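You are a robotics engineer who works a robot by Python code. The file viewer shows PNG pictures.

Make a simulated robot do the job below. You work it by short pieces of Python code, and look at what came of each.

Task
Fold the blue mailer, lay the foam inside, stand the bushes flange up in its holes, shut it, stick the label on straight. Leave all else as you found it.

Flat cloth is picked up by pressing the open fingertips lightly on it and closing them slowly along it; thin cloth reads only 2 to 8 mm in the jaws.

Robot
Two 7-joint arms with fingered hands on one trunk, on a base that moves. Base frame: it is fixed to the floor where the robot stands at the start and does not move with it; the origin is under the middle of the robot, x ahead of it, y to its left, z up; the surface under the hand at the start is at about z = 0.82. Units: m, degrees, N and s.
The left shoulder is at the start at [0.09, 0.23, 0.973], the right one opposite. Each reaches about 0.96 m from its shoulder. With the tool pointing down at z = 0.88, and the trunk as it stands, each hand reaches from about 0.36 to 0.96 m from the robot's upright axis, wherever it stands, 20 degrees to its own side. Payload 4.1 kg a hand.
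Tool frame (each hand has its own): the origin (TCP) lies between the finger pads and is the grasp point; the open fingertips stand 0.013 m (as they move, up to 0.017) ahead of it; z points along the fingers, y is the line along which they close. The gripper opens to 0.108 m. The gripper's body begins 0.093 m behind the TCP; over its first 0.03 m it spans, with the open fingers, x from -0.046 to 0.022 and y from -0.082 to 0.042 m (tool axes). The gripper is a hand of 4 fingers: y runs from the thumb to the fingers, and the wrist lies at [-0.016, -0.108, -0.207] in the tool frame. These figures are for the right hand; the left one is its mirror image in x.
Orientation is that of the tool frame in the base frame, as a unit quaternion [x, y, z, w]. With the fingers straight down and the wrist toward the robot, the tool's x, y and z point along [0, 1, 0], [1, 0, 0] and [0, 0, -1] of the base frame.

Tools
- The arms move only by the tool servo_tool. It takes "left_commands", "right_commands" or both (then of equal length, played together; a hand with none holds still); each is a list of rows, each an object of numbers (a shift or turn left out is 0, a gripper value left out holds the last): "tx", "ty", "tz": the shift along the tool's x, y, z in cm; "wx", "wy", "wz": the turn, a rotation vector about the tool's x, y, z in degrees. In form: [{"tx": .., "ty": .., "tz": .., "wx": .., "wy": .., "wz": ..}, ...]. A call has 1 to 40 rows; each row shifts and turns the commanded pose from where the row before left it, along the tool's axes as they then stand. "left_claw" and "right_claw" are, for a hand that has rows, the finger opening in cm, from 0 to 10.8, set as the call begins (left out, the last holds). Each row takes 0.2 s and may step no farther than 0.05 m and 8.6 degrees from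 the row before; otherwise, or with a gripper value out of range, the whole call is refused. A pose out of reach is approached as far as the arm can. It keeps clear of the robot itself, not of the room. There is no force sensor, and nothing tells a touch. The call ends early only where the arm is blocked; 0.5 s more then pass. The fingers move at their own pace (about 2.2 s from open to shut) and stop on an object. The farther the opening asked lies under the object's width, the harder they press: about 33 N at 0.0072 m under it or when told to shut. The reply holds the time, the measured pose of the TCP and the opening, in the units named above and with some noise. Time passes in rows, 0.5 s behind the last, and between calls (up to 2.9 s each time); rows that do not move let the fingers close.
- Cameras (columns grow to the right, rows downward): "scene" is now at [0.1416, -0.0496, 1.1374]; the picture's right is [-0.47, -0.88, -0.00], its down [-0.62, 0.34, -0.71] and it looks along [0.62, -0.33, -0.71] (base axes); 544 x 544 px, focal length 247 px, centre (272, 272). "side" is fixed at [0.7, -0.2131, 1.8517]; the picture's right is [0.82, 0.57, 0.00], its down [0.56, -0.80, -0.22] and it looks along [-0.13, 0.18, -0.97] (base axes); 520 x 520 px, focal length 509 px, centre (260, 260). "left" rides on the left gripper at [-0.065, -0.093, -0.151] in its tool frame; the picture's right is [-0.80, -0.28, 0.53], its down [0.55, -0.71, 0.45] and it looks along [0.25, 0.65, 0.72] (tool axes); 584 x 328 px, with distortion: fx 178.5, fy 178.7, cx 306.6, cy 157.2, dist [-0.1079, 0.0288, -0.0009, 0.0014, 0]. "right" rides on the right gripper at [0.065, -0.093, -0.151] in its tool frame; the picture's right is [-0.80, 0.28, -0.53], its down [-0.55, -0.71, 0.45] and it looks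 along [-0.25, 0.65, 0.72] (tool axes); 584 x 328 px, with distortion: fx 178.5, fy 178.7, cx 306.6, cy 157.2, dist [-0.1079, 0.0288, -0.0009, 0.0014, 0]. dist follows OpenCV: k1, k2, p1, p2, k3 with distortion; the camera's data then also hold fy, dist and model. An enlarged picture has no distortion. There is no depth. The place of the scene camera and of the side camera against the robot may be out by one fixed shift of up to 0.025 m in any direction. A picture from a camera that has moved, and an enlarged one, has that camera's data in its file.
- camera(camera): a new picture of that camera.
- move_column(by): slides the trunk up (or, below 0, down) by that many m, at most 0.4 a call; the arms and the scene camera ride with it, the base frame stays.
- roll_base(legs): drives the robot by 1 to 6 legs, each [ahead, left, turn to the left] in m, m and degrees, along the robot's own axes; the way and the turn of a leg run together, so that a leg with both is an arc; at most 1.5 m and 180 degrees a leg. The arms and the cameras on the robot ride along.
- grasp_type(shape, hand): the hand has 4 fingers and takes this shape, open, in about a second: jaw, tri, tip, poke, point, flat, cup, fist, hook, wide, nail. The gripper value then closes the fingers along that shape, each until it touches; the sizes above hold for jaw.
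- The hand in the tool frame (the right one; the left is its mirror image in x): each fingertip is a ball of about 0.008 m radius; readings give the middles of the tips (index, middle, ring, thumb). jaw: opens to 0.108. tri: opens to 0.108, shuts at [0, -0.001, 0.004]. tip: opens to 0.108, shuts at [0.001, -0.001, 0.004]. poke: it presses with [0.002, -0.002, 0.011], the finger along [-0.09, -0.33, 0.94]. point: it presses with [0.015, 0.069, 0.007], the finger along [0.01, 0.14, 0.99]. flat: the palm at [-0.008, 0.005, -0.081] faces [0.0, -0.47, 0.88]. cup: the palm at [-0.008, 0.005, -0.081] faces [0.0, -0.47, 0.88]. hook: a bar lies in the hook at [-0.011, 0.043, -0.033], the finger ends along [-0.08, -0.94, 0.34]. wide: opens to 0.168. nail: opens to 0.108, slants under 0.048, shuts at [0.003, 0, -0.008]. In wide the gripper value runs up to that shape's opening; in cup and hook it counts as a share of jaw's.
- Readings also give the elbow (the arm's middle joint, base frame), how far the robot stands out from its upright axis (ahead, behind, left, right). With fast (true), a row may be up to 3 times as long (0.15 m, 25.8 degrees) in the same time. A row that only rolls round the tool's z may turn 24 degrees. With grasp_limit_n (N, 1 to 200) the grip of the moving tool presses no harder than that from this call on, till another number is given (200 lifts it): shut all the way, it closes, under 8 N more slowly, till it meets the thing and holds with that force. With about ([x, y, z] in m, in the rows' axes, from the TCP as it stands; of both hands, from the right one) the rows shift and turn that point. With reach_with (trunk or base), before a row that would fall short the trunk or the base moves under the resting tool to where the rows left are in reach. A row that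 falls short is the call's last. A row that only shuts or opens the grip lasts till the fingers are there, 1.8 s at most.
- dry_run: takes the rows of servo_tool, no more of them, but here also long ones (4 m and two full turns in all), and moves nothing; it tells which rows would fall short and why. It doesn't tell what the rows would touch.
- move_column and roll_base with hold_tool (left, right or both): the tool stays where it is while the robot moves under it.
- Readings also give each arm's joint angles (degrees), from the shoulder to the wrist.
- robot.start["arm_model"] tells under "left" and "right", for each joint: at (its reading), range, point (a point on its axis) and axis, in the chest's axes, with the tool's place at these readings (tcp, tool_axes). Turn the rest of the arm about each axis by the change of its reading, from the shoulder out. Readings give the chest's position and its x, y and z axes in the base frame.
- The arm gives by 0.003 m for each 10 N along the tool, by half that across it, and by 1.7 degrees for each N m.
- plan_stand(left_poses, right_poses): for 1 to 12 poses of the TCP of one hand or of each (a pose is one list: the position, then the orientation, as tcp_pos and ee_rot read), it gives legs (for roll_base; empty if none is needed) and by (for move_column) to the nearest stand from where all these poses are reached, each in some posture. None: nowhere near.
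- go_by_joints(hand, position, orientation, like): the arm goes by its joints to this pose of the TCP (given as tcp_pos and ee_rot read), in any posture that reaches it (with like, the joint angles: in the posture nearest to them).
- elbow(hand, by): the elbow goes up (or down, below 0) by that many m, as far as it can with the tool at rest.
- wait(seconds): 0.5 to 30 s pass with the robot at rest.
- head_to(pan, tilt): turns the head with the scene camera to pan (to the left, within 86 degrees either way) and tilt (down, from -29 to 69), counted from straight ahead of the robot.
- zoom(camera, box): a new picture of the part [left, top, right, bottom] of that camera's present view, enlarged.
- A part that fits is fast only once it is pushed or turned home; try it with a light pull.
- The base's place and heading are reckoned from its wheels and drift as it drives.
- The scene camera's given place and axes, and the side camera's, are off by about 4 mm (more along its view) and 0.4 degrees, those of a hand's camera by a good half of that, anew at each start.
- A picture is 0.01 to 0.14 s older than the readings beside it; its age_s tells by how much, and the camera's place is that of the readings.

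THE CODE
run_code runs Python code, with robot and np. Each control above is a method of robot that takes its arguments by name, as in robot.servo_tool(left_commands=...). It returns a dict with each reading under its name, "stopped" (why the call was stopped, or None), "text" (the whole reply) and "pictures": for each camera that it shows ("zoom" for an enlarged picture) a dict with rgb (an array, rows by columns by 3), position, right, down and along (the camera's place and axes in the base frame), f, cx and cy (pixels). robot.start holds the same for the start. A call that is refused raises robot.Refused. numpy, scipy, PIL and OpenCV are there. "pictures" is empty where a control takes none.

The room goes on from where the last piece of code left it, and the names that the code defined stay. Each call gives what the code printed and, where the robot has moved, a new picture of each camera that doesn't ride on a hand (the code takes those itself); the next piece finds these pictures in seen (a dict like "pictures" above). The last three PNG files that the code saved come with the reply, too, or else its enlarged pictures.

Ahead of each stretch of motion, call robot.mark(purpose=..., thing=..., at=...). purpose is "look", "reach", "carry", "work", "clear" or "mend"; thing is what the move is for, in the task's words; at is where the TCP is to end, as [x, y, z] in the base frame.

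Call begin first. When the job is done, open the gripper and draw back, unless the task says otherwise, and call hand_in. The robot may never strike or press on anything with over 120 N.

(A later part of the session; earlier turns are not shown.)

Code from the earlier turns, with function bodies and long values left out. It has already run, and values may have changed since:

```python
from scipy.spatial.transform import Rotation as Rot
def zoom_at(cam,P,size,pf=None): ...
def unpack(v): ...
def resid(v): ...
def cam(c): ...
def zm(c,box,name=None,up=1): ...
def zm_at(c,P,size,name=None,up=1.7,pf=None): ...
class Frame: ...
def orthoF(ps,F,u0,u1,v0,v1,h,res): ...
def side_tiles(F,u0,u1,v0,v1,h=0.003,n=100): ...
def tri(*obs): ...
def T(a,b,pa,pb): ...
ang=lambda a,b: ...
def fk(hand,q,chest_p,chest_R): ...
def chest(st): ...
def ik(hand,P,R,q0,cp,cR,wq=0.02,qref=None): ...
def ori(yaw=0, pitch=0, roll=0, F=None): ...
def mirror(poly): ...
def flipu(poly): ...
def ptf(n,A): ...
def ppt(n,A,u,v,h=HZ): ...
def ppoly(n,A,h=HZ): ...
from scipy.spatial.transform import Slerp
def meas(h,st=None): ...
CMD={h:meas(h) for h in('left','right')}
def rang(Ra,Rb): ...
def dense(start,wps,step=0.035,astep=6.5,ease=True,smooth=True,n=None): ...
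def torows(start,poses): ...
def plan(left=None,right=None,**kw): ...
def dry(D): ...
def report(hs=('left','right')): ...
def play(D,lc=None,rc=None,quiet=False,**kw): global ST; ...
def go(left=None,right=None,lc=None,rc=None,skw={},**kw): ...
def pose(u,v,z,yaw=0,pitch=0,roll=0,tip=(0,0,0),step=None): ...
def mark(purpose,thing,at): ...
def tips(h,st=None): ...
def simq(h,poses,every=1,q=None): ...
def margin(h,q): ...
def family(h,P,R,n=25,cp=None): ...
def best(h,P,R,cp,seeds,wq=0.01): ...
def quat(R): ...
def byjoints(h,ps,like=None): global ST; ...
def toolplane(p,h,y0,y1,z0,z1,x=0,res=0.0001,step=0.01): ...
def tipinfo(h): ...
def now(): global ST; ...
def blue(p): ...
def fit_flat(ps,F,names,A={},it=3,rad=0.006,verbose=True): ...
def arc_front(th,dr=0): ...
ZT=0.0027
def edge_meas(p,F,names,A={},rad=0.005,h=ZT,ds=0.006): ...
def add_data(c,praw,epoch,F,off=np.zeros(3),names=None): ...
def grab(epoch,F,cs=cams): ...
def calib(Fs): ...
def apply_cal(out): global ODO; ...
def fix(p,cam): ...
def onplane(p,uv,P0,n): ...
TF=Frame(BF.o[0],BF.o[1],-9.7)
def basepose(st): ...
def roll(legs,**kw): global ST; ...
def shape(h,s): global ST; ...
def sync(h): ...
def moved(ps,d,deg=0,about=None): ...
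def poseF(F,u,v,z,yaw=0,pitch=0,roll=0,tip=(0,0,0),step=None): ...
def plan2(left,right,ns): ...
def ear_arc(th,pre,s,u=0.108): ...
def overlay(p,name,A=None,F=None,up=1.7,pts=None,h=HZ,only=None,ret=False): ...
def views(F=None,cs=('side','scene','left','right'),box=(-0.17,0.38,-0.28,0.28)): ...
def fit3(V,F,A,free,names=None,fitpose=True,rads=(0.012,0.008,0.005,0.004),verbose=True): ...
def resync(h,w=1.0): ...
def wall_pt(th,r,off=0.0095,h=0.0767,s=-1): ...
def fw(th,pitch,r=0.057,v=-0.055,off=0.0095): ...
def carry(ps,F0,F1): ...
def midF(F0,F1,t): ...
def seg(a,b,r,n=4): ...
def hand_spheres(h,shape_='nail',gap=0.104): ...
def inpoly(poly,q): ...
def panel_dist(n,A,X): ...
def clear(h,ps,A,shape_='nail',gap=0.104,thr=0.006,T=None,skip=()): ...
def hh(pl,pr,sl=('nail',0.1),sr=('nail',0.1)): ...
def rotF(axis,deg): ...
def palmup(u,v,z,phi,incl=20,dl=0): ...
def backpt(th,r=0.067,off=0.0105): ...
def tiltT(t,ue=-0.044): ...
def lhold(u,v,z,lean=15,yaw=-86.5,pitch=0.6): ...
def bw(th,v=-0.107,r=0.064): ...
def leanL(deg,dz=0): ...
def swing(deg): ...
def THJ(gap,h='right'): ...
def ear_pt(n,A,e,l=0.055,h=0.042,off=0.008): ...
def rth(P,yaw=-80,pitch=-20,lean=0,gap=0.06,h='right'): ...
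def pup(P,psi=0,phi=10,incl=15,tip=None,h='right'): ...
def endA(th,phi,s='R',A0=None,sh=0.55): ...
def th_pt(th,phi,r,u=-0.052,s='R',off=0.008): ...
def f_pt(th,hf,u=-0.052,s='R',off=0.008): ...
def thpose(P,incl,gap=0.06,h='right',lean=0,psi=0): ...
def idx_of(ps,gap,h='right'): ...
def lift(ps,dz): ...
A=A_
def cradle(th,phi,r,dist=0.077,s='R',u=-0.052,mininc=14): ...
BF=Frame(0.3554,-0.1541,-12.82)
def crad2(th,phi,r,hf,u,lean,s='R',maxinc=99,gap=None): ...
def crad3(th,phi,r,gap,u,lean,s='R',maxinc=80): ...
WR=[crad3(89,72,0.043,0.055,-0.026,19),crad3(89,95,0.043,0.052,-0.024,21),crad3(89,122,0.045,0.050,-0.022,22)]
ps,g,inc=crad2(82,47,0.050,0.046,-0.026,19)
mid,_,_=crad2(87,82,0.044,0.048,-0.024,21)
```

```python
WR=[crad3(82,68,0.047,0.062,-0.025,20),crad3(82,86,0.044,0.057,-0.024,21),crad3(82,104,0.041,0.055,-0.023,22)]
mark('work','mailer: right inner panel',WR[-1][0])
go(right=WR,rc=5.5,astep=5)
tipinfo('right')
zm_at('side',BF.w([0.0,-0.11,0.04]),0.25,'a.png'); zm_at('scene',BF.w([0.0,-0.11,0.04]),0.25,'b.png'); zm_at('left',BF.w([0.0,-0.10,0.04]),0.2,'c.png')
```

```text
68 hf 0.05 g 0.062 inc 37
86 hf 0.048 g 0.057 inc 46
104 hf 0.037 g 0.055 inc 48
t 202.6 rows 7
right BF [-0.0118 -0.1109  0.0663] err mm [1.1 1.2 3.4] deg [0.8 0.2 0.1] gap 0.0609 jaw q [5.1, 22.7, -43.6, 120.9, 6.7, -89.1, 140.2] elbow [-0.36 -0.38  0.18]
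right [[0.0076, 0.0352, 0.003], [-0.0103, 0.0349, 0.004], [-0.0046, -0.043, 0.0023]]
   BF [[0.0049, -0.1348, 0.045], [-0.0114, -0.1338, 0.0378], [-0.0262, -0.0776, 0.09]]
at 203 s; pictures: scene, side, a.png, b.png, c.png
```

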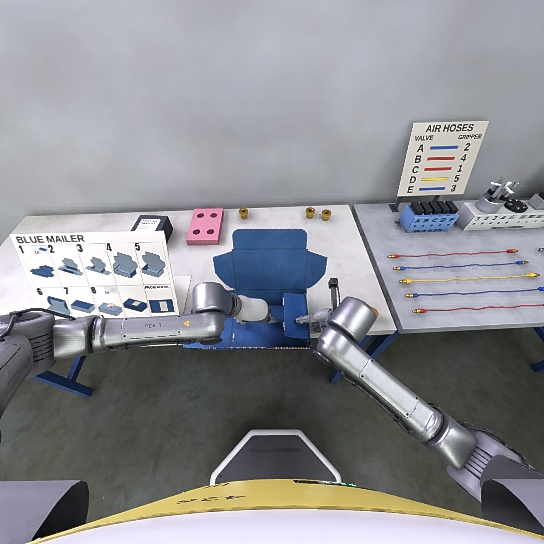

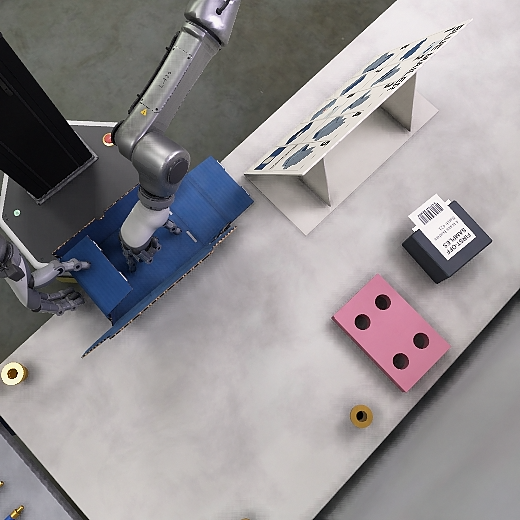

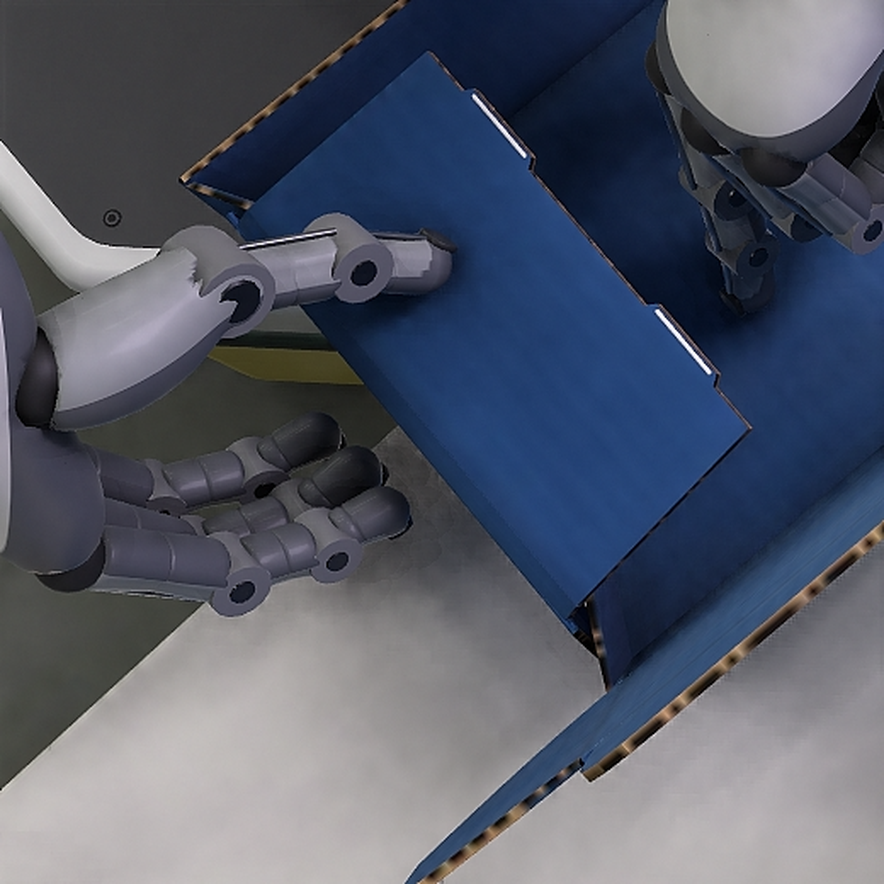

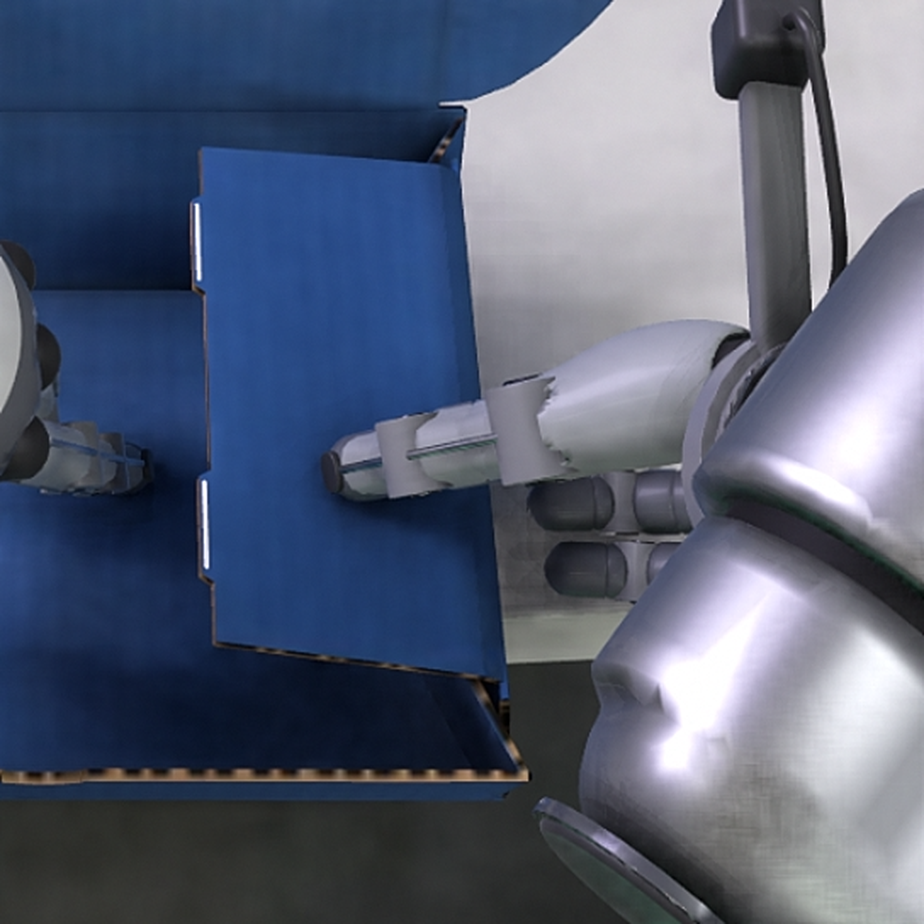

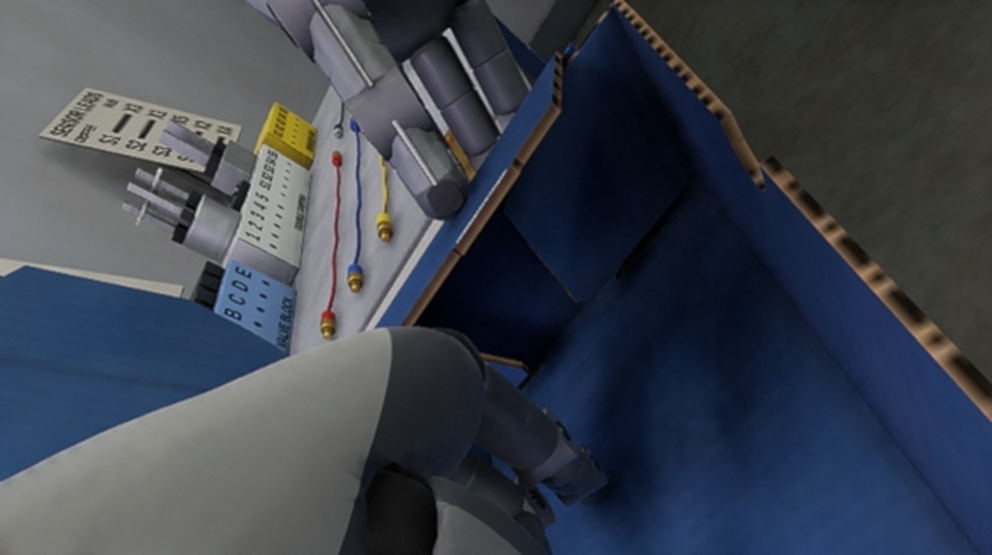

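```python
V=views(box=(-0.15,0.25,-0.2,0.2))
A1={**endA(96,76),'front':79,'back':78,'eFR':112,'eBR':112,'lid':-3}
F_,A_=fit3(V,BF,A1,['front','back','lid','eFL','eBL'],names=['front','back','lid','tuck','dL','dR','oL','iL','eFL','eBL'])
def span(Pi,Pt,roll=0,h='left',F=None):
    """pose with the index ball at Pi and the thumb ball toward Pt (open nail shape); returns pose, gap"""
    F=F or BF; Pi=np.array(Pi,float);Pt=np.array(Pt,float); d=np.linalg.norm(Pi-Pt); sx=1 if h=='left' else -1
    ti=np.array([0,d/2,0.0035]); tt=np.array([0.0068*sx*d/0.12,-d/2,0.002])
    y=(Pi-Pt)/d; z=np.array([0,0,-1.]); z=z-y*(z@y); z/=np.linalg.norm(z); Rb=np.stack([np.cross(y,z),y,z],1)@Rot.from_euler('y',roll,degrees=True).as_matrix()
    yl=(ti-tt)/np.linalg.norm(ti-tt); zl=np.array([0,0,1.]); zl=zl-yl*(zl@yl); zl/=np.linalg.norm(zl); Rl=np.stack([np.cross(yl,zl),yl,zl],1)
    R=F.R@Rb@Rl.T; return (F.w(Pi)-R@ti,R),d-0.016
Rfin,gf,_=crad2(90,180,0.042,0.028,-0.02,22,maxinc=76)
for yaw in(-10,-20,-28):
  for roll_ in(0,-12):
    Pi=np.array([0.002,0.05,0.0105]); Pt=np.array([-0.0925,0.05+0.0945*np.tan(np.radians(-yaw)),0.056])
    ps,g=span(Pi,Pt,roll_); A2={**endA(90,180),'front':90,'back':90,'eFR':90,'eBR':90}
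    print(yaw,roll_,round(g,3),clear('left',ps,A2,'nail',g,0.006),hh(ps,Rfin,('nail',g),('jaw',gf)),hh(ps,meas('right'),('nail',g),('jaw',0.06)))
    simq('left',dense(CMD['left'],[ps]),99)
```

```text
pose [ 0.3546 -0.1522] -13.21 vs BF [-0.0012  0.0017] mad 0.42 {'front': (np.float64(76.8), 46), 'back': (np.float64(74.3), 16), 'lid': (np.float64(-2.1), 4), 'eFL': (np.float64(0.7), 0), 'eBL': (np.float64(6.4), 18)}
-10 0 0.09 [('index', 'table', 2), ('index', 'floor', -1), ('thumb', 'front', -1)] -5 97
0 [ 37.  42. -78. 107.  35. -35.  -6.] 0.0 0.0 elb [-0.2   0.43  0.31] wr [-0.04  0.15  0.21]
14 [ 24.  24. -57. 111.  21. -96.  60.] 0.0 0.0 elb [-0.25  0.34  0.22] wr [-0.06  0.07  0.27]
-10 -12 0.09 [('index', 'table', 2), ('index', 'floor', -1), ('thumb', 'front', -1)] 27 124
0 [ 37.  42. -79. 107.  36. -35.  -6.] 0.0 0.0 elb [-0.19  0.43  0.31] wr [-0.03  0.15  0.21]
15 [ 22.  28. -54. 113.  28. -86.  64.] 0.0 0.0 elb [-0.26  0.37  0.23] wr [-0.05  0.11  0.26]
-20 0 0.094 [('index', 'table', 2), ('index', 'floor', -1), ('thumb', 'front', 0)] 1 103
0 [ 37.  42. -78. 107.  35. -35.  -6.] 0.0 0.0 elb [-0.2   0.43  0.31] wr [-0.04  0.15  0.21]
12 [ 26.  28. -61. 113.  24. -91.  54.] 0.0 0.0 elb [-0.24  0.37  0.24] wr [-0.06  0.08  0.27]
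-20 -12 0.094 [('index', 'table', 2), ('index', 'floor', -1), ('thumb', 'front', -1)] 35 123
0 [ 37.  42. -79. 107.  36. -35.  -6.] 0.0 0.0 elb [-0.19  0.43  0.31] wr [-0.03  0.15  0.21]
13 [ 25.  33. -58. 114.  33. -81.  58.] 0.0 0.0 elb [-0.25  0.4   0.25] wr [-0.05  0.12  0.26]
-28 0 0.1 [('index', 'table', 2), ('index', 'floor', -1), ('thumb', 'front', 1)] 14 103
0 [ 37.  42. -78. 107.  35. -35.  -6.] 0.0 0.0 elb [-0.2   0.43  0.31] wr [-0.04  0.15  0.21]
11 [ 27.  31. -63. 114.  26. -87.  48.] 0.0 0.0 elb [-0.23  0.38  0.25] wr [-0.06  0.09  0.27]
-28 -12 0.1 [('index', 'table', 2), ('index', 'floor', -1), ('thumb', 'front', -1)] 45 123
0 [ 37.  42. -79. 107.  36. -35.  -6.] 0.0 0.0 elb [-0.19  0.43  0.31] wr [-0.03  0.15  0.21]
12 [ 27.  36. -61. 115.  36. -77.  52.] 0.0 0.0 elb [-0.23  0.41  0.26] wr [-0.04  0.13  0.26]
at 203 s; pictures: 865_zoom.png, 866_zoom.png, 867_zoom.png
```

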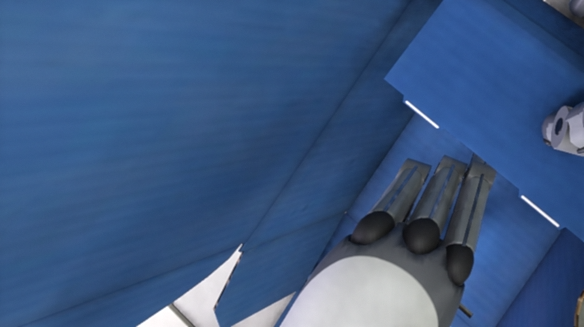

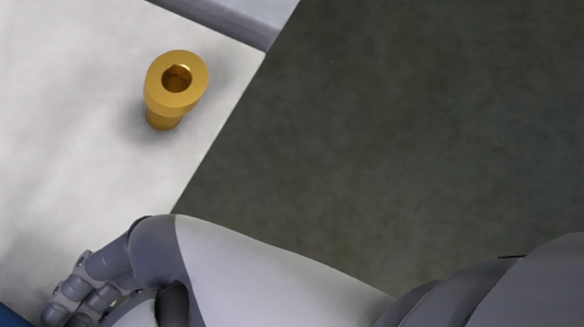

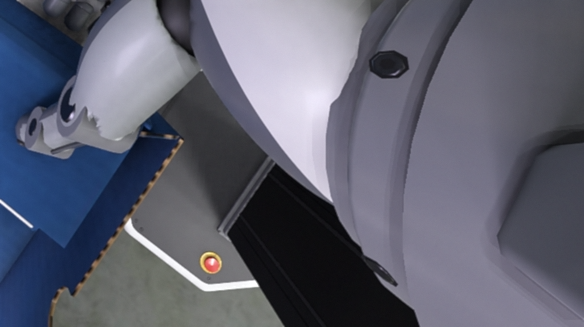

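```python
BF=F_; A.update(front=77,back=74,lid=-2,eFR=112,eBR=112)
def span2(Pi,Pt,roll,gap,h='left'):
    Pi=np.array(Pi,float); d=np.array(Pt,float)-Pi; return span(Pi,Pi+d/np.linalg.norm(d)*(gap+0.016),roll,h)[0]
Ac=endA(96,76)
WL=[span2([0.011,-0.010,0.026],[0.002,0.112,0.040],-12,0.104),span2([0.004,0.025,0.036],[-0.058,0.112,0.096],-14,0.104),span2([-0.009,0.050,0.036],[-0.112,0.085,0.096],-15,0.104),span2([-0.005,0.055,0.017],[-0.110,0.082,0.069],-15,0.104),span2([-0.002,0.055,0.004],[-0.108,0.082,0.055],-15,0.104)+(0.008,)]
D=plan(left=WL,astep=7.5)
for i,pl in enumerate(D['left']):
    print(i,BF.l(pl[0]+pl[1]@[0,0.06,0.0035]).round(3),BF.l(pl[0]+pl[1]@[0.007,-0.06,0.002]).round(3),clear('left',pl,Ac,'nail',0.104,0.008),hh(pl,meas('right'),('nail',0.104),('jaw',0.06)))
q=simq('left',D['left'],4)
print(robot.dry_run(left_commands=torows(CMD['left'],D['left']))['text'][:200])
```

```text
0 [ 0.016 -0.019  0.007] [0.013 0.101 0.009] [('index', 'table', -1), ('index', 'floor', -4), ('thumb', 'table', -1), ('thumb', 'floor', -3)] 64
1 [ 0.015 -0.016  0.014] [0.01  0.104 0.019] [('index', 'table', 5), ('index', 'floor', 2), ('thumb', 'floor', 7)] 65
2 [ 0.014 -0.014  0.02 ] [0.007 0.106 0.028] [] 66
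3 [ 0.012 -0.011  0.025] [0.003 0.108 0.037] [] 68
4 [ 0.013 -0.007  0.028] [-0.004  0.111  0.048] [] 71
5 [ 0.013 -0.001  0.032] [-0.015  0.113  0.06 ] [] 75
6 [0.011 0.006 0.035] [-0.026  0.114  0.072] [] 80
7 [0.009 0.013 0.038] [-0.038  0.114  0.082] [] 84
8 [0.006 0.02  0.038] [-0.049  0.113  0.091] [] 89
9 [0.004 0.026 0.036] [-0.059  0.11   0.095] [] 94
10 [0.001 0.03  0.036] [-0.072  0.106  0.095] [] 100
11 [-0.003  0.034  0.036] [-0.084  0.1    0.095] [] 104
12 [-0.006  0.039  0.036] [-0.096  0.094  0.094] [] 110
13 [-0.009  0.044  0.036] [-0.104  0.089  0.094] [] 116
14 [-0.008  0.051  0.035] [-0.109  0.084  0.092] [] 125
15 [-0.004  0.055  0.013] [-0.109  0.082  0.064] [('index', 'table', 4), ('index', 'floor', 1), ('thumb', 'front', 4)] 134
16 [-0.003  0.055  0.005] [-0.108  0.082  0.056] [('index', 'table', -4), ('index', 'floor', -6), ('thumb', 'front', 0)] 133
17 [-0.002  0.055  0.004] [-0.108  0.082  0.055] [('index', 'table', -4), ('index', 'floor', -7), ('thumb', 'front', -1)] 133
0 [ 41.  42. -81. 106.  43. -34.  -9.] 0.0 0.0 elb [-0.18  0.43  0.33] wr [-0.02  0.15  0.22]
4 [ 53.  41. -81. 103.  76. -47.  -7.] 0.0 0.0 elb [-0.12  0.41  0.38] wr [0.05 0.14 0.26]
8 [ 54.  41. -82. 110.  64. -62.  31.] 0.0 0.0 elb [-0.12  0.41  0.39] wr [0.02 0.11 0.29]
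12 [ 47.  43. -78. 117.  52. -68.  62.] 0.0 0.0 elb [-0.15  0.43  0.36] wr [-0.02  0.12  0.29]
16 [ 37.  43. -77. 117.  37. -67.  79.] 0.0 0.0 elb [-0.19  0.44  0.32] wr [-0.06  0.13  0.26]
17 [ 37.  43. -77. 116.  37. -67.  79.] 0.0 0.0 elb [-0.2   0.44  0.32] wr [-0.06  0.13  0.26]
every row is in reach
left fingertips at the last pose, as now bent (base frame): [[0.367, -0.099, 0.823], [0.341, -0.063, 0.897], [0.347, -0.046, 0.903], [0.271, -0.049, 0.873]]
at 203 s; pictures: scene, side
```

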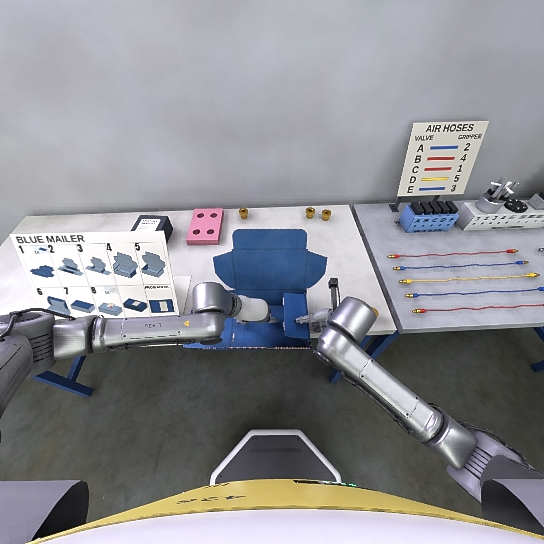

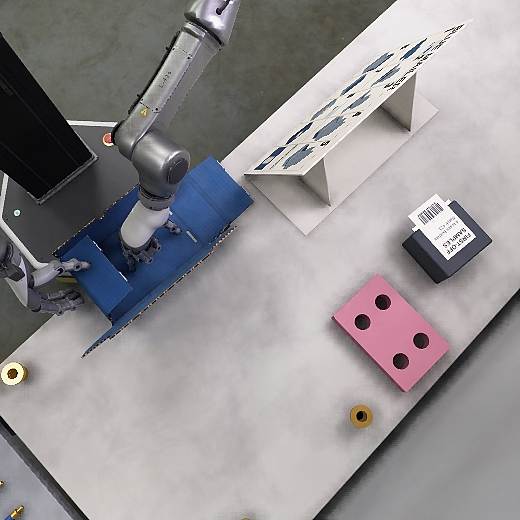

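```python
Lf=WL[-1]; IL=np.array([0,0.06,0.0035])
def blend(t,Pi,R0_,R1_,tip): 
    R=Slerp([0,1],Rot.from_matrix([R0_,R1_]))(t).as_matrix(); return (BF.w(Pi)-R@tip,R)
R0l=CMD['left'][1]
WL2=[blend(0.15,[0.013,-0.014,0.030],R0l,Lf[1],IL),blend(0.5,[0.006,0.015,0.055],R0l,Lf[1],IL),blend(0.85,[-0.006,0.045,0.048],R0l,Lf[1],IL),blend(1,[-0.005,0.055,0.018],R0l,Lf[1],IL),Lf]
D=plan2(WL2,None,[2,4,4,2,2])
for i,pl in enumerate(D['left']):
    print(i,BF.l(pl[0]+pl[1]@IL).round(3),BF.l(pl[0]+pl[1]@[0.007,-0.06,0.002]).round(3),clear('left',pl,Ac,'nail',0.104,0.008))
rows=torows(CMD['left'],D['left']); print(max(np.linalg.norm([r['wx'],r['wy'],r['wz']]) for r in rows))
ok=all(not[c for c in clear('left',pl,Ac,'nail',0.104,0.004)] for pl in D['left'][1:-2])
if ok:
    mark('reach','mailer: front wall',Lf[0]); play(D,lc=10.8); tipinfo('left'); report(['right']); tipinfo('right')
    zm_at('side',BF.w([-0.02,-0.02,0.04]),0.34,'a.png'); zm_at('scene',BF.w([-0.02,-0.02,0.04]),0.34,'b.png'); zm_at('left',BF.w([-0.02,-0.03,0.04]),0.3,'c.png')
```

```text
0 [ 0.014 -0.018  0.018] [0.001 0.102 0.019] [('index', 'floor', 7), ('thumb', 'floor', 6)]
1 [ 0.013 -0.014  0.03 ] [-0.013  0.103  0.032] []
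2 [ 0.012 -0.008  0.039] [-0.027  0.105  0.044] []
3 [ 0.01  -0.001  0.047] [-0.042  0.107  0.055] []
4 [0.008 0.007 0.053] [-0.056  0.108  0.065] []
5 [0.006 0.015 0.055] [-0.069  0.108  0.071] []
6 [0.003 0.023 0.054] [-0.082  0.106  0.076] [('thumb', 'front', 2)]
7 [-0.002  0.031  0.053] [-0.094  0.103  0.08 ] [('thumb', 'front', 1)]
8 [-0.005  0.038  0.051] [-0.103  0.099  0.084] []
9 [-0.006  0.045  0.048] [-0.109  0.094  0.087] []
10 [-0.005  0.05   0.035] [-0.11   0.088  0.08 ] []
11 [-0.005  0.055  0.018] [-0.111  0.082  0.069] [('index', 'floor', 7), ('thumb', 'front', 8)]
12 [-0.004  0.055  0.01 ] [-0.11   0.082  0.061] [('index', 'table', 1), ('index', 'floor', -1), ('thumb', 'front', 3)]
13 [-0.002  0.055  0.004] [-0.108  0.082  0.055] [('index', 'table', -4), ('index', 'floor', -7), ('thumb', 'front', -1)]
7.734101091292911
at 203 s; pictures: none, as the robot has not moved
```

```python
WL2=[blend(0.15,[0.013,-0.014,0.034],R0l,Lf[1],IL),blend(0.5,[0.006,0.015,0.069],R0l,Lf[1],IL),blend(0.85,[-0.006,0.045,0.055],R0l,Lf[1],IL),blend(1,[-0.005,0.055,0.018],R0l,Lf[1],IL),Lf]
D=plan2(WL2,None,[2,4,4,2,2])
ok=all(not[c for c in clear('left',pl,Ac,'nail',0.104,0.006)] for pl in D['left'][1:-2]); print(ok)
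if ok:
    mark('reach','mailer: front wall',Lf[0]); play(D,lc=10.8); tipinfo('left'); report(['right']); tipinfo('right')
    zm_at('side',BF.w([-0.02,-0.02,0.04]),0.34,'a.png'); zm_at('scene',BF.w([-0.02,-0.02,0.04]),0.34,'b.png'); zm_at('left',BF.w([-0.02,-0.03,0.04]),0.3,'c.png')
```

```text
True
t 205.9 rows 14
left BF [-0.0551  0.0654  0.0369] err mm [-1.3 -0.2  4.4] deg [-1.1 -0.2 -0. ] gap 0.1038 nail q [21.9, 34.4, -56.9, 117.0, 31.5, -80.0, 64.1] elbow [-0.27  0.4   0.24]
left [[0.0, 0.0543, 0.0051], [0.0104, -0.0036, -0.0516], [0.008, -0.0641, 0.001]]
   BF [[-0.0086, 0.0557, 0.0102], [-0.0353, 0.0843, 0.0819], [-0.1125, 0.0835, 0.0604]]
right BF [-0.0108 -0.1108  0.0686] err mm [0.1 3.  5.7] deg [ 1.3  0.3 -0. ] gap 0.0531 jaw q [5.1, 22.7, -43.4, 121.3, 7.2, -89.0, 140.0] elbow [-0.36 -0.39  0.18]
right [[0.0076, 0.0352, 0.003], [-0.0103, 0.0349, 0.004], [-0.0027, -0.035, 0.003]]
   BF [[0.0062, -0.1344, 0.0472], [-0.0101, -0.1336, 0.0399], [-0.0216, -0.0833, 0.0877]]
at 206 s; pictures: scene, side, a.png, b.png, c.png
```

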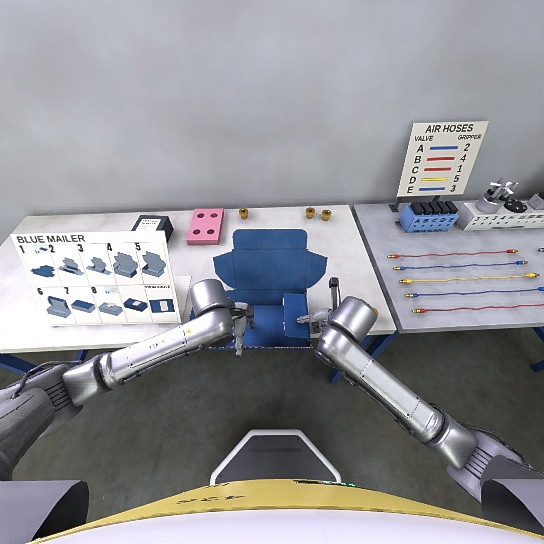

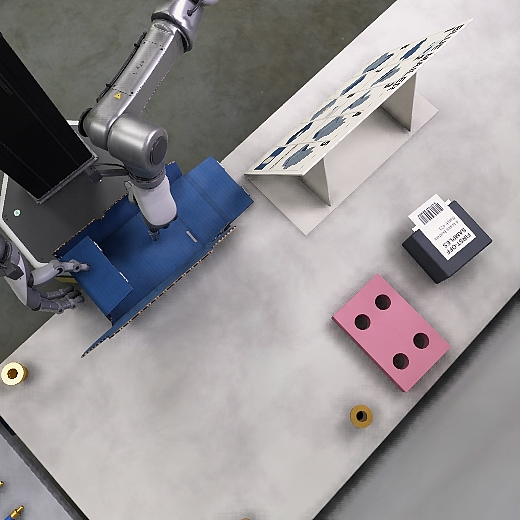

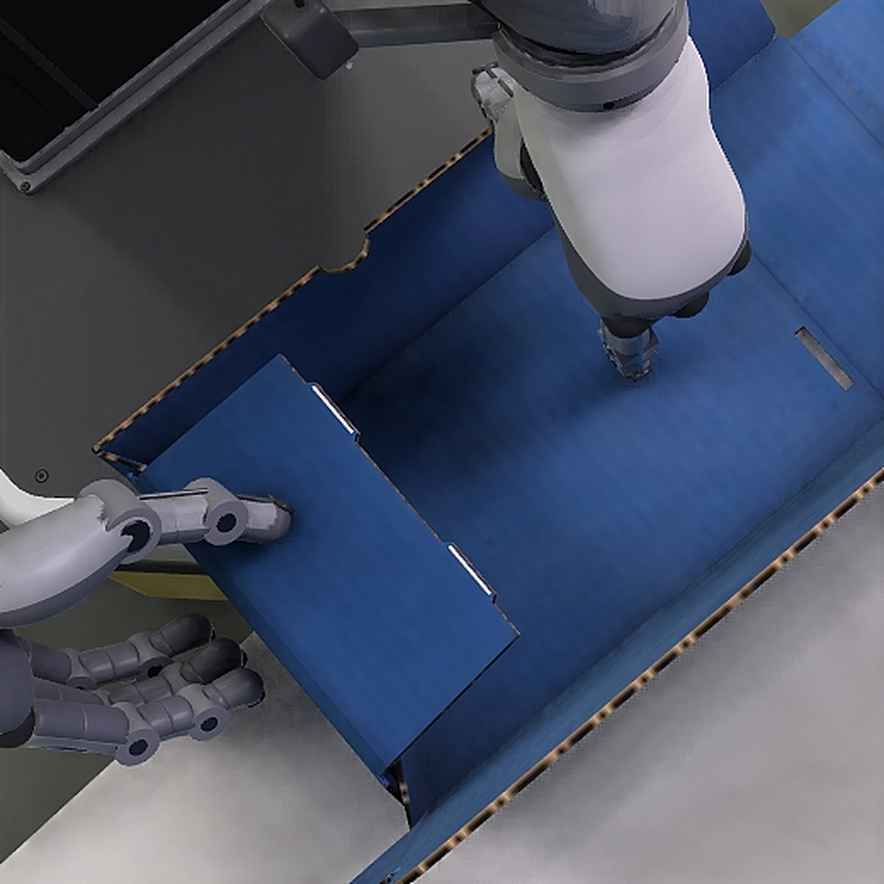

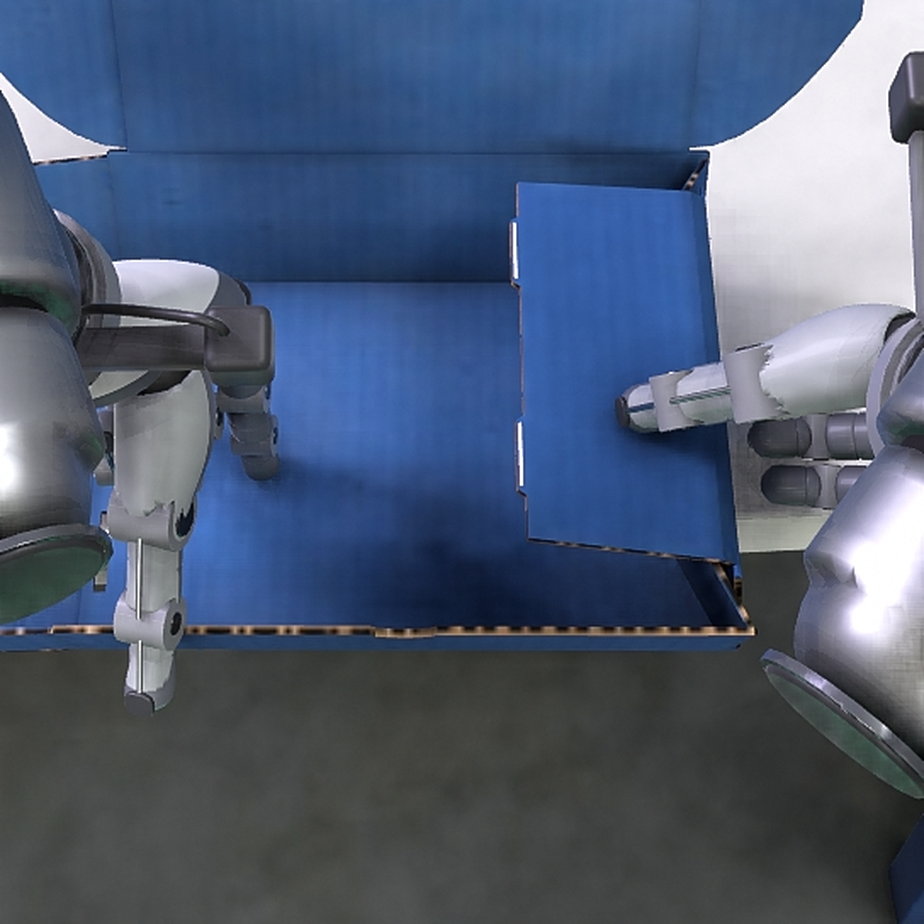

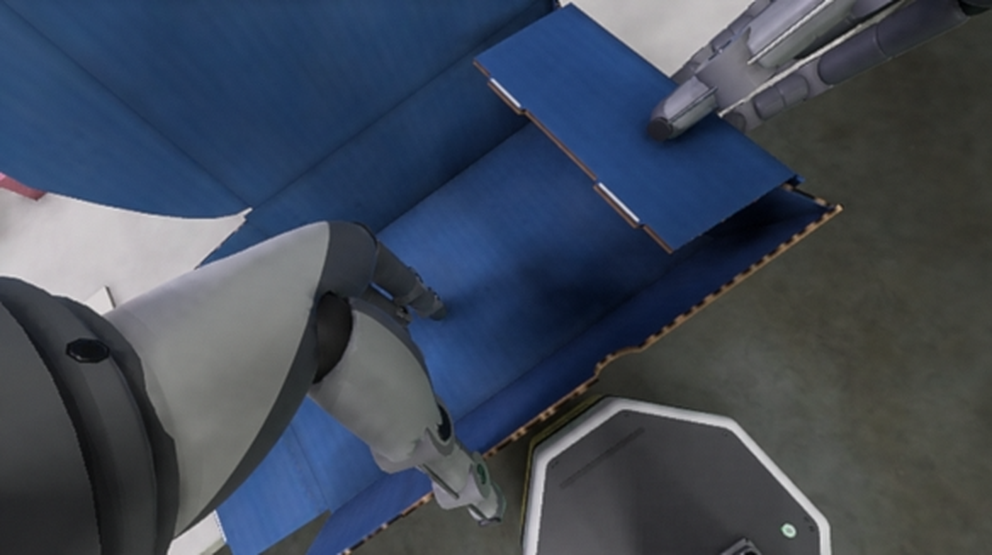

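```python
ps,g,inc=crad2(85,54,0.050,0.046,-0.024,19); print(g,inc)
mark('work','mailer: front wall',CMD['left'][0])
go(right=[ps],rc=6.9,astep=7)
Lc=(CMD['left'][0]+CMD['left'][1]@np.array([0,0.0095,0])+np.array([0,0,-0.0015]),CMD['left'][1])
play(plan2([Lc,Lc],None,[2,2]),lc=8.8)
tipinfo('left'); tipinfo('right')
zm_at('side',BF.w([-0.02,-0.02,0.04]),0.34,'a.png'); zm_at('scene',BF.w([-0.02,-0.02,0.04]),0.34,'b.png'); zm_at('left',BF.w([-0.02,-0.08,0.04]),0.22,'c.png')
```

```text
0.06994711294882593 29.383395016737772
t 207.3 rows 4
right BF [-0.0089 -0.1184  0.0841] err mm [-0.  -1.3 -1.6] deg [ 0.2  0.1 -0.2] gap 0.0687 jaw q [3.0, 28.1, -33.7, 123.1, 29.9, -77.2, 131.9] elbow [-0.37 -0.42  0.2 ]
t 208.8 rows 4
left BF [-0.0475  0.0639  0.0326] err mm [-2.1 -0.1  5.6] deg [-0.8 -0.2  0. ] gap 0.0827 nail q [22.5, 33.8, -56.8, 115.0, 32.1, -79.2, 63.3] elbow [-0.26  0.4   0.25]
left [[0.0003, 0.0371, 0.0066], [0.0095, -0.0044, -0.0509], [0.0064, -0.0532, 0.0023]]
   BF [[-0.0171, 0.057, 0.0114], [-0.0285, 0.0819, 0.0775], [-0.0957, 0.0786, 0.0511]]
right [[0.009, 0.0425, 0.0035], [-0.0099, 0.043, 0.0039], [-0.0047, -0.0426, 0.0033]]
   BF [[0.0121, -0.1358, 0.0507], [-0.0055, -0.1357, 0.0439], [-0.0253, -0.0941, 0.1162]]
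at 209 s; pictures: scene, side, a.png, b.png, c.png
```

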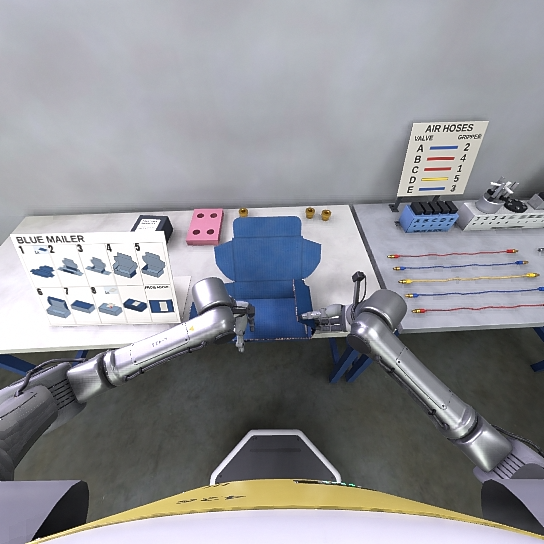

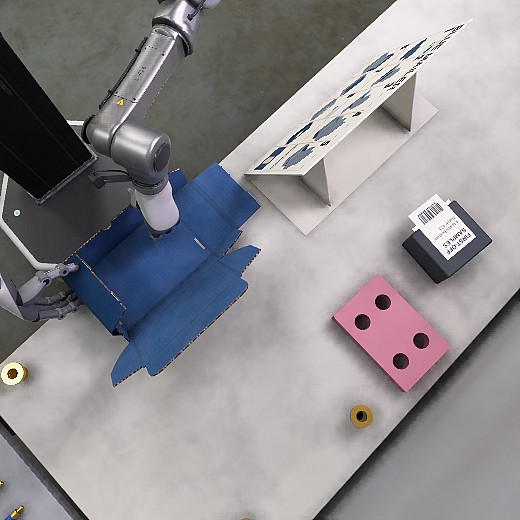

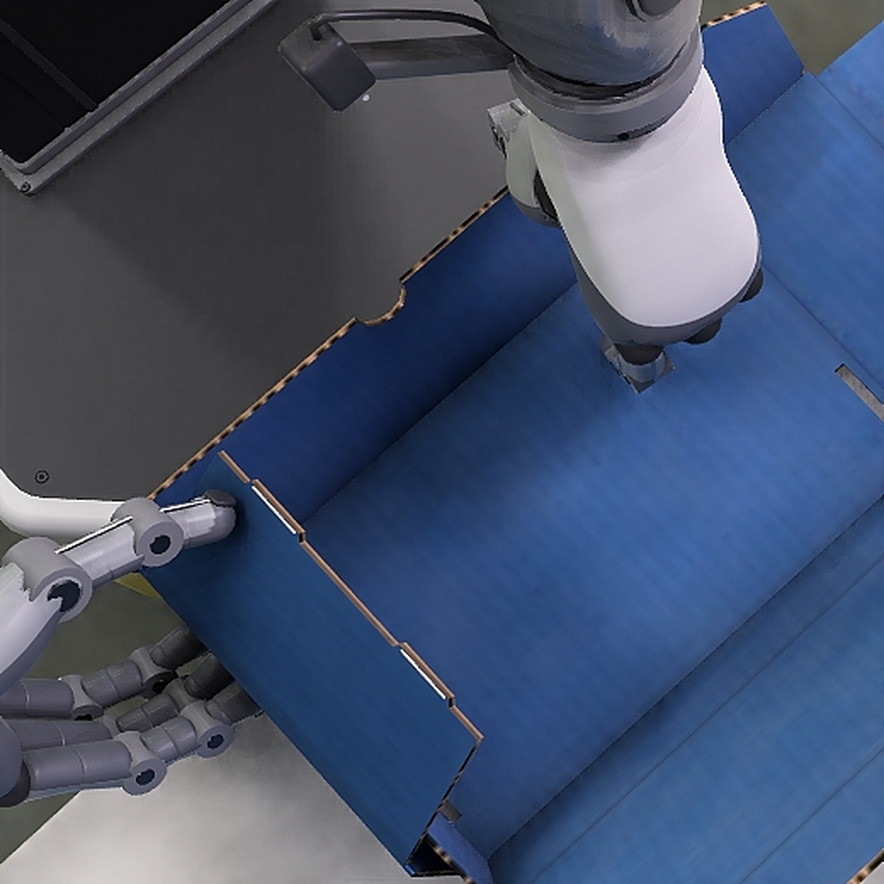

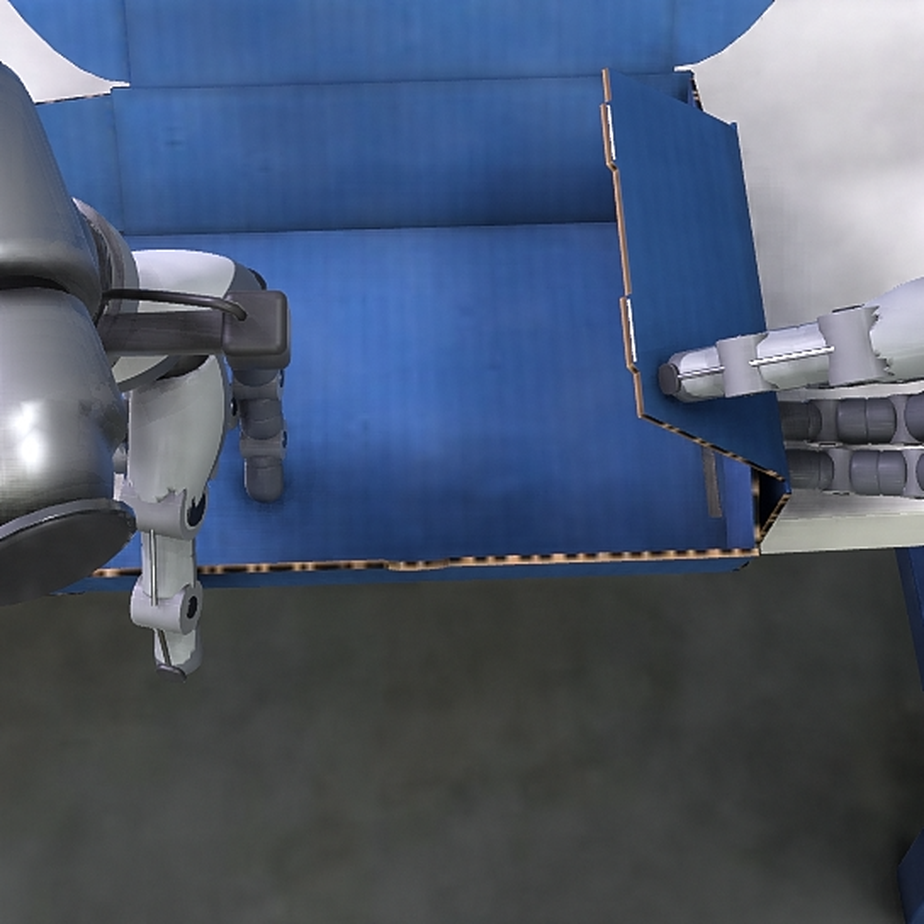

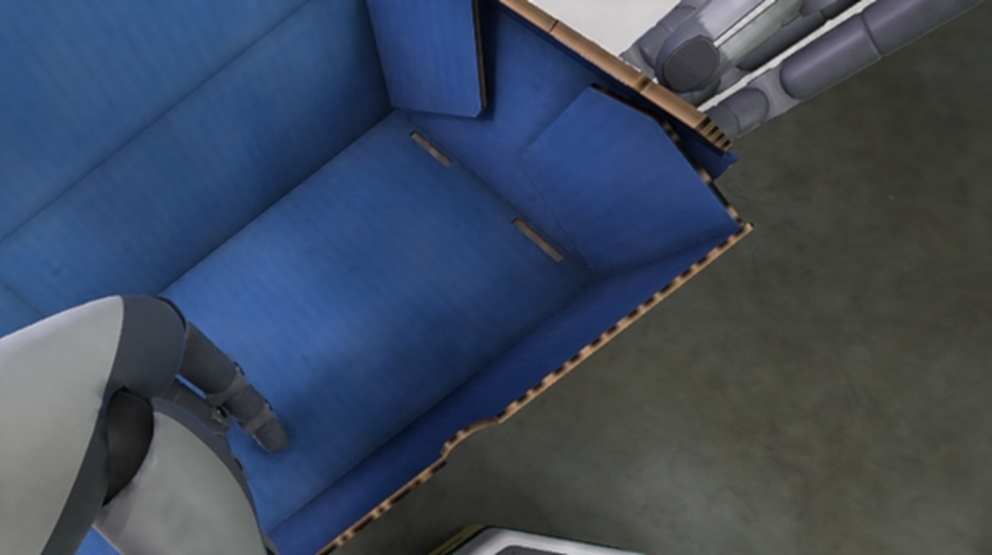

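```python
F0=Frame(*BF.w([0.02,0,0])[:2],BF.deg+2)
V=views(F0,box=(-0.15,0.33,-0.2,0.28))
A1={**endA(82,55),'front':75,'back':60,'eFR':88,'eBR':88,'lid':-1}
F_,A_=fit3(V,F0,A1,['front','back','lid','oR'],rads=(0.016,0.012,0.008,0.005,0.004))
print(A_)
overlay(zm_at('side',BF.w([0.05,0.0,0.04]),0.6),'a.png',A_,F_,h=ZT); overlay(zm_at('scene',BF.w([0.03,0.0,0.04]),0.55),'b.png',A_,F_,h=ZT); overlay(cam('left'),'c.png',A_,F_,h=ZT)
```

```text
pose [ 0.3796 -0.1568] -11.06 vs BF [0.0253 0.0012] mad 0.52 {'front': (np.float64(76.6), 30), 'back': (np.float64(61.9), 13), 'lid': (np.float64(-1.8), 1), 'oR': (np.float64(82.5), 79)}
{'front': np.float64(76.58923951328147), 'eBL': np.float64(5.408894885416993), 'eBR': 88, 'back': np.float64(61.907949626819544), 'lid': np.float64(-1.7829386063471127), 'dL': 0, 'eFL': np.float64(0.6582661691854632), 'eFR': 88, 'oR': np.float64(82.54668340702555), 'sR': 30.250000000000004, 'iR': 24.749999999999996}
at 209 s; pictures: a.png, b.png, c.png
```

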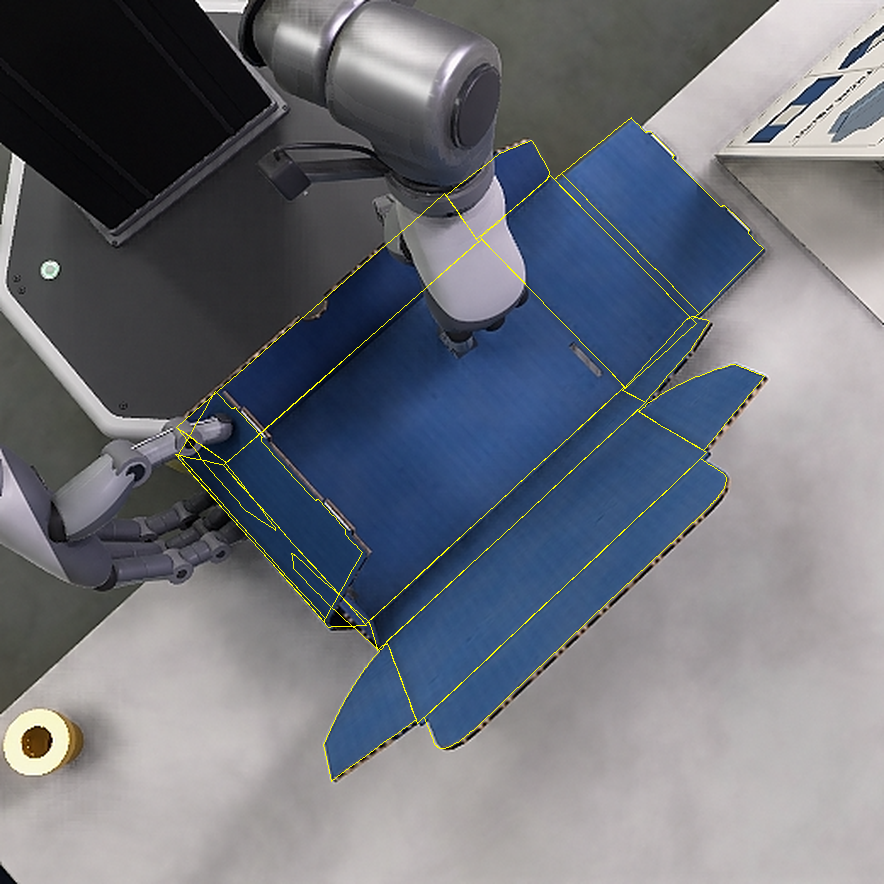

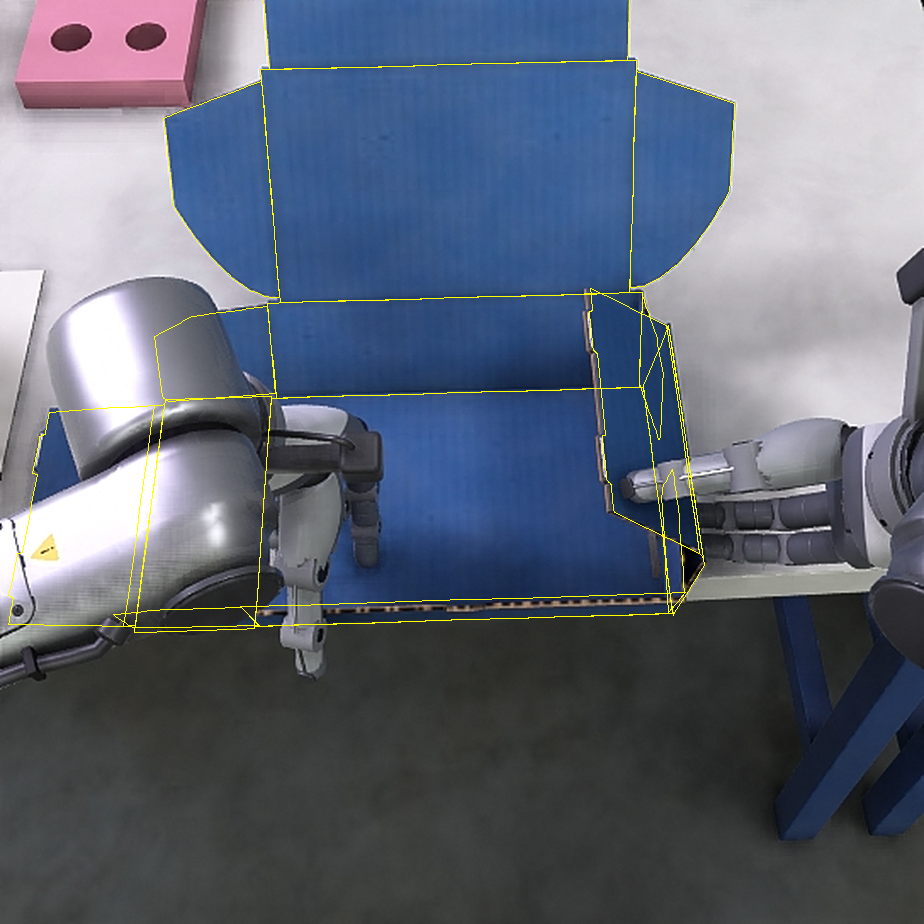

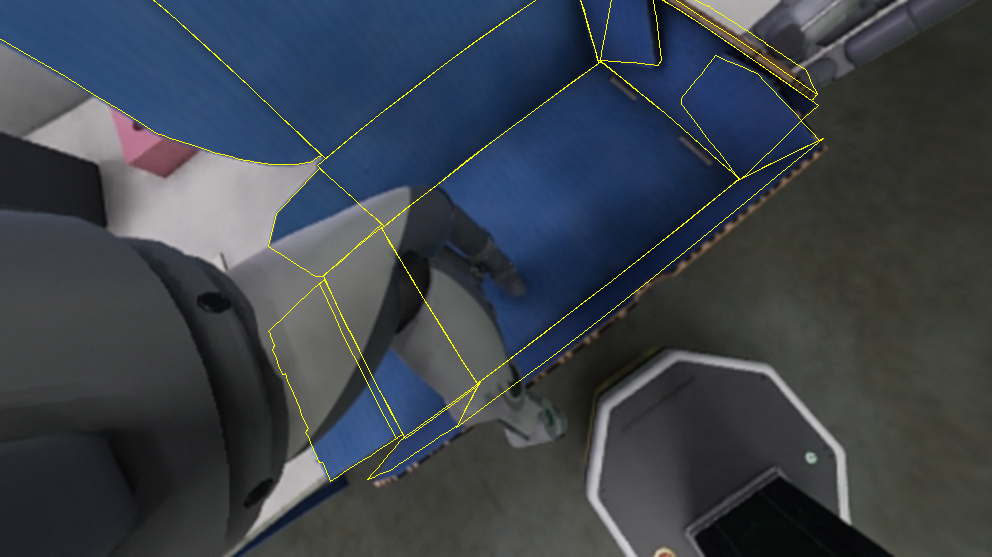

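```python
BF=F_; A=dict(A_)
tipinfo('left'); tipinfo('right'); print([TF.l(BF.w([0,v,0]))[0]+0.18 for v in(-0.26,0,0.06,0.26)])
def thumb_clear(ps,ty,A2,h='left',pan='front'):
    S=hand_spheres(h,'nail',2*(ty-0.008))['thumb']; X=BF.l(S[:,:3]@ps[1].T+ps[0]); d=panel_dist(pan,A2,X)-S[:,3]; return round(d.min()*1000,1),int(d.argmin())
pl=meas('left'); print('now',thumb_clear(pl,0.0532,A))
for du in(0,0.004):
  for dp in(0,5):
    for ty in(0.046,0.042,0.038,0.034):
        iy=ty-0.006
        Rn=rotF([0,1,0],dp)@pl[1]; it=np.array([0,iy,0.0055]); P0=pl[0]+BF.d([du,0,0]); P0=P0+np.array([0,0,0.0112-BF.l(P0+Rn@it)[2]])
        print(du,dp,ty,'idx',BF.l(P0+Rn@it).round(3),'th',BF.l(P0+Rn@[0.005,-ty,0.0025]).round(3),'dz',round((P0-pl[0])[2],4),thumb_clear((P0,Rn),ty,{**A,'front':90}))
```

```text
left [[0.0003, 0.0371, 0.0066], [0.0095, -0.0044, -0.0509], [0.0064, -0.0532, 0.0023]]
   BF [[-0.0403, 0.0574, 0.0114], [-0.0507, 0.0827, 0.0775], [-0.118, 0.0819, 0.0511]]
right [[0.009, 0.0425, 0.0035], [-0.0099, 0.043, 0.0039], [-0.0047, -0.0426, 0.0033]]
   BF [[-0.0183, -0.1364, 0.0507], [-0.036, -0.1356, 0.0439], [-0.0541, -0.0933, 0.1162]]
[np.float64(0.05092967490769815), np.float64(0.05711170817803379), np.float64(0.05853833124041895), np.float64(0.06329374144836944)]
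now (np.float64(4.6), 3)
0 0 0.046 idx [-0.037  0.057  0.011] th [-0.112  0.079  0.048] dz -0.0001 (np.float64(9.7), 4)
0 0 0.042 idx [-0.041  0.057  0.011] th [-0.108  0.078  0.045] dz -0.0017 (np.float64(5.6), 4)
0 0 0.038 idx [-0.044  0.058  0.011] th [-0.105  0.077  0.042] dz -0.0033 (np.float64(1.7), 4)
0 0 0.034 idx [-0.048  0.059  0.011] th [-0.101  0.077  0.038] dz -0.005 (np.float64(-2.0), 4)
0 5 0.046 idx [-0.039  0.057  0.011] th [-0.11   0.079  0.055] dz 0.0028 (np.float64(9.5), 4)
0 5 0.042 idx [-0.043  0.057  0.011] th [-0.107  0.078  0.051] dz 0.0008 (np.float64(5.0), 4)
0 5 0.038 idx [-0.046  0.058  0.011] th [-0.104  0.077  0.047] dz -0.0011 (np.float64(0.4), 4)
0 5 0.034 idx [-0.049  0.059  0.011] th [-0.1    0.077  0.043] dz -0.0031 (np.float64(-4.2), 4)
0.004 0 0.046 idx [-0.033  0.057  0.011] th [-0.108  0.079  0.048] dz -0.0001 (np.float64(6.4), 4)
0.004 0 0.042 idx [-0.037  0.057  0.011] th [-0.104  0.078  0.045] dz -0.0017 (np.float64(2.2), 4)
0.004 0 0.038 idx [-0.04   0.058  0.011] th [-0.101  0.077  0.042] dz -0.0033 (np.float64(-1.9), 4)
0.004 0 0.034 idx [-0.044  0.059  0.011] th [-0.097  0.077  0.038] dz -0.005 (np.float64(-5.9), 4)
0.004 5 0.046 idx [-0.035  0.057  0.011] th [-0.106  0.079  0.055] dz 0.0028 (np.float64(6.4), 3)
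0.004 5 0.042 idx [-0.039  0.057  0.011] th [-0.103  0.078  0.051] dz 0.0008 (np.float64(2.1), 3)
0.004 5 0.038 idx [-0.042  0.058  0.011] th [-0.1    0.077  0.047] dz -0.0011 (np.float64(-1.8), 4)
0.004 5 0.034 idx [-0.045  0.059  0.011] th [-0.096  0.077  0.043] dz -0.0031 (np.float64(-6.0), 4)
at 209 s; pictures: none, as the robot has not moved
```

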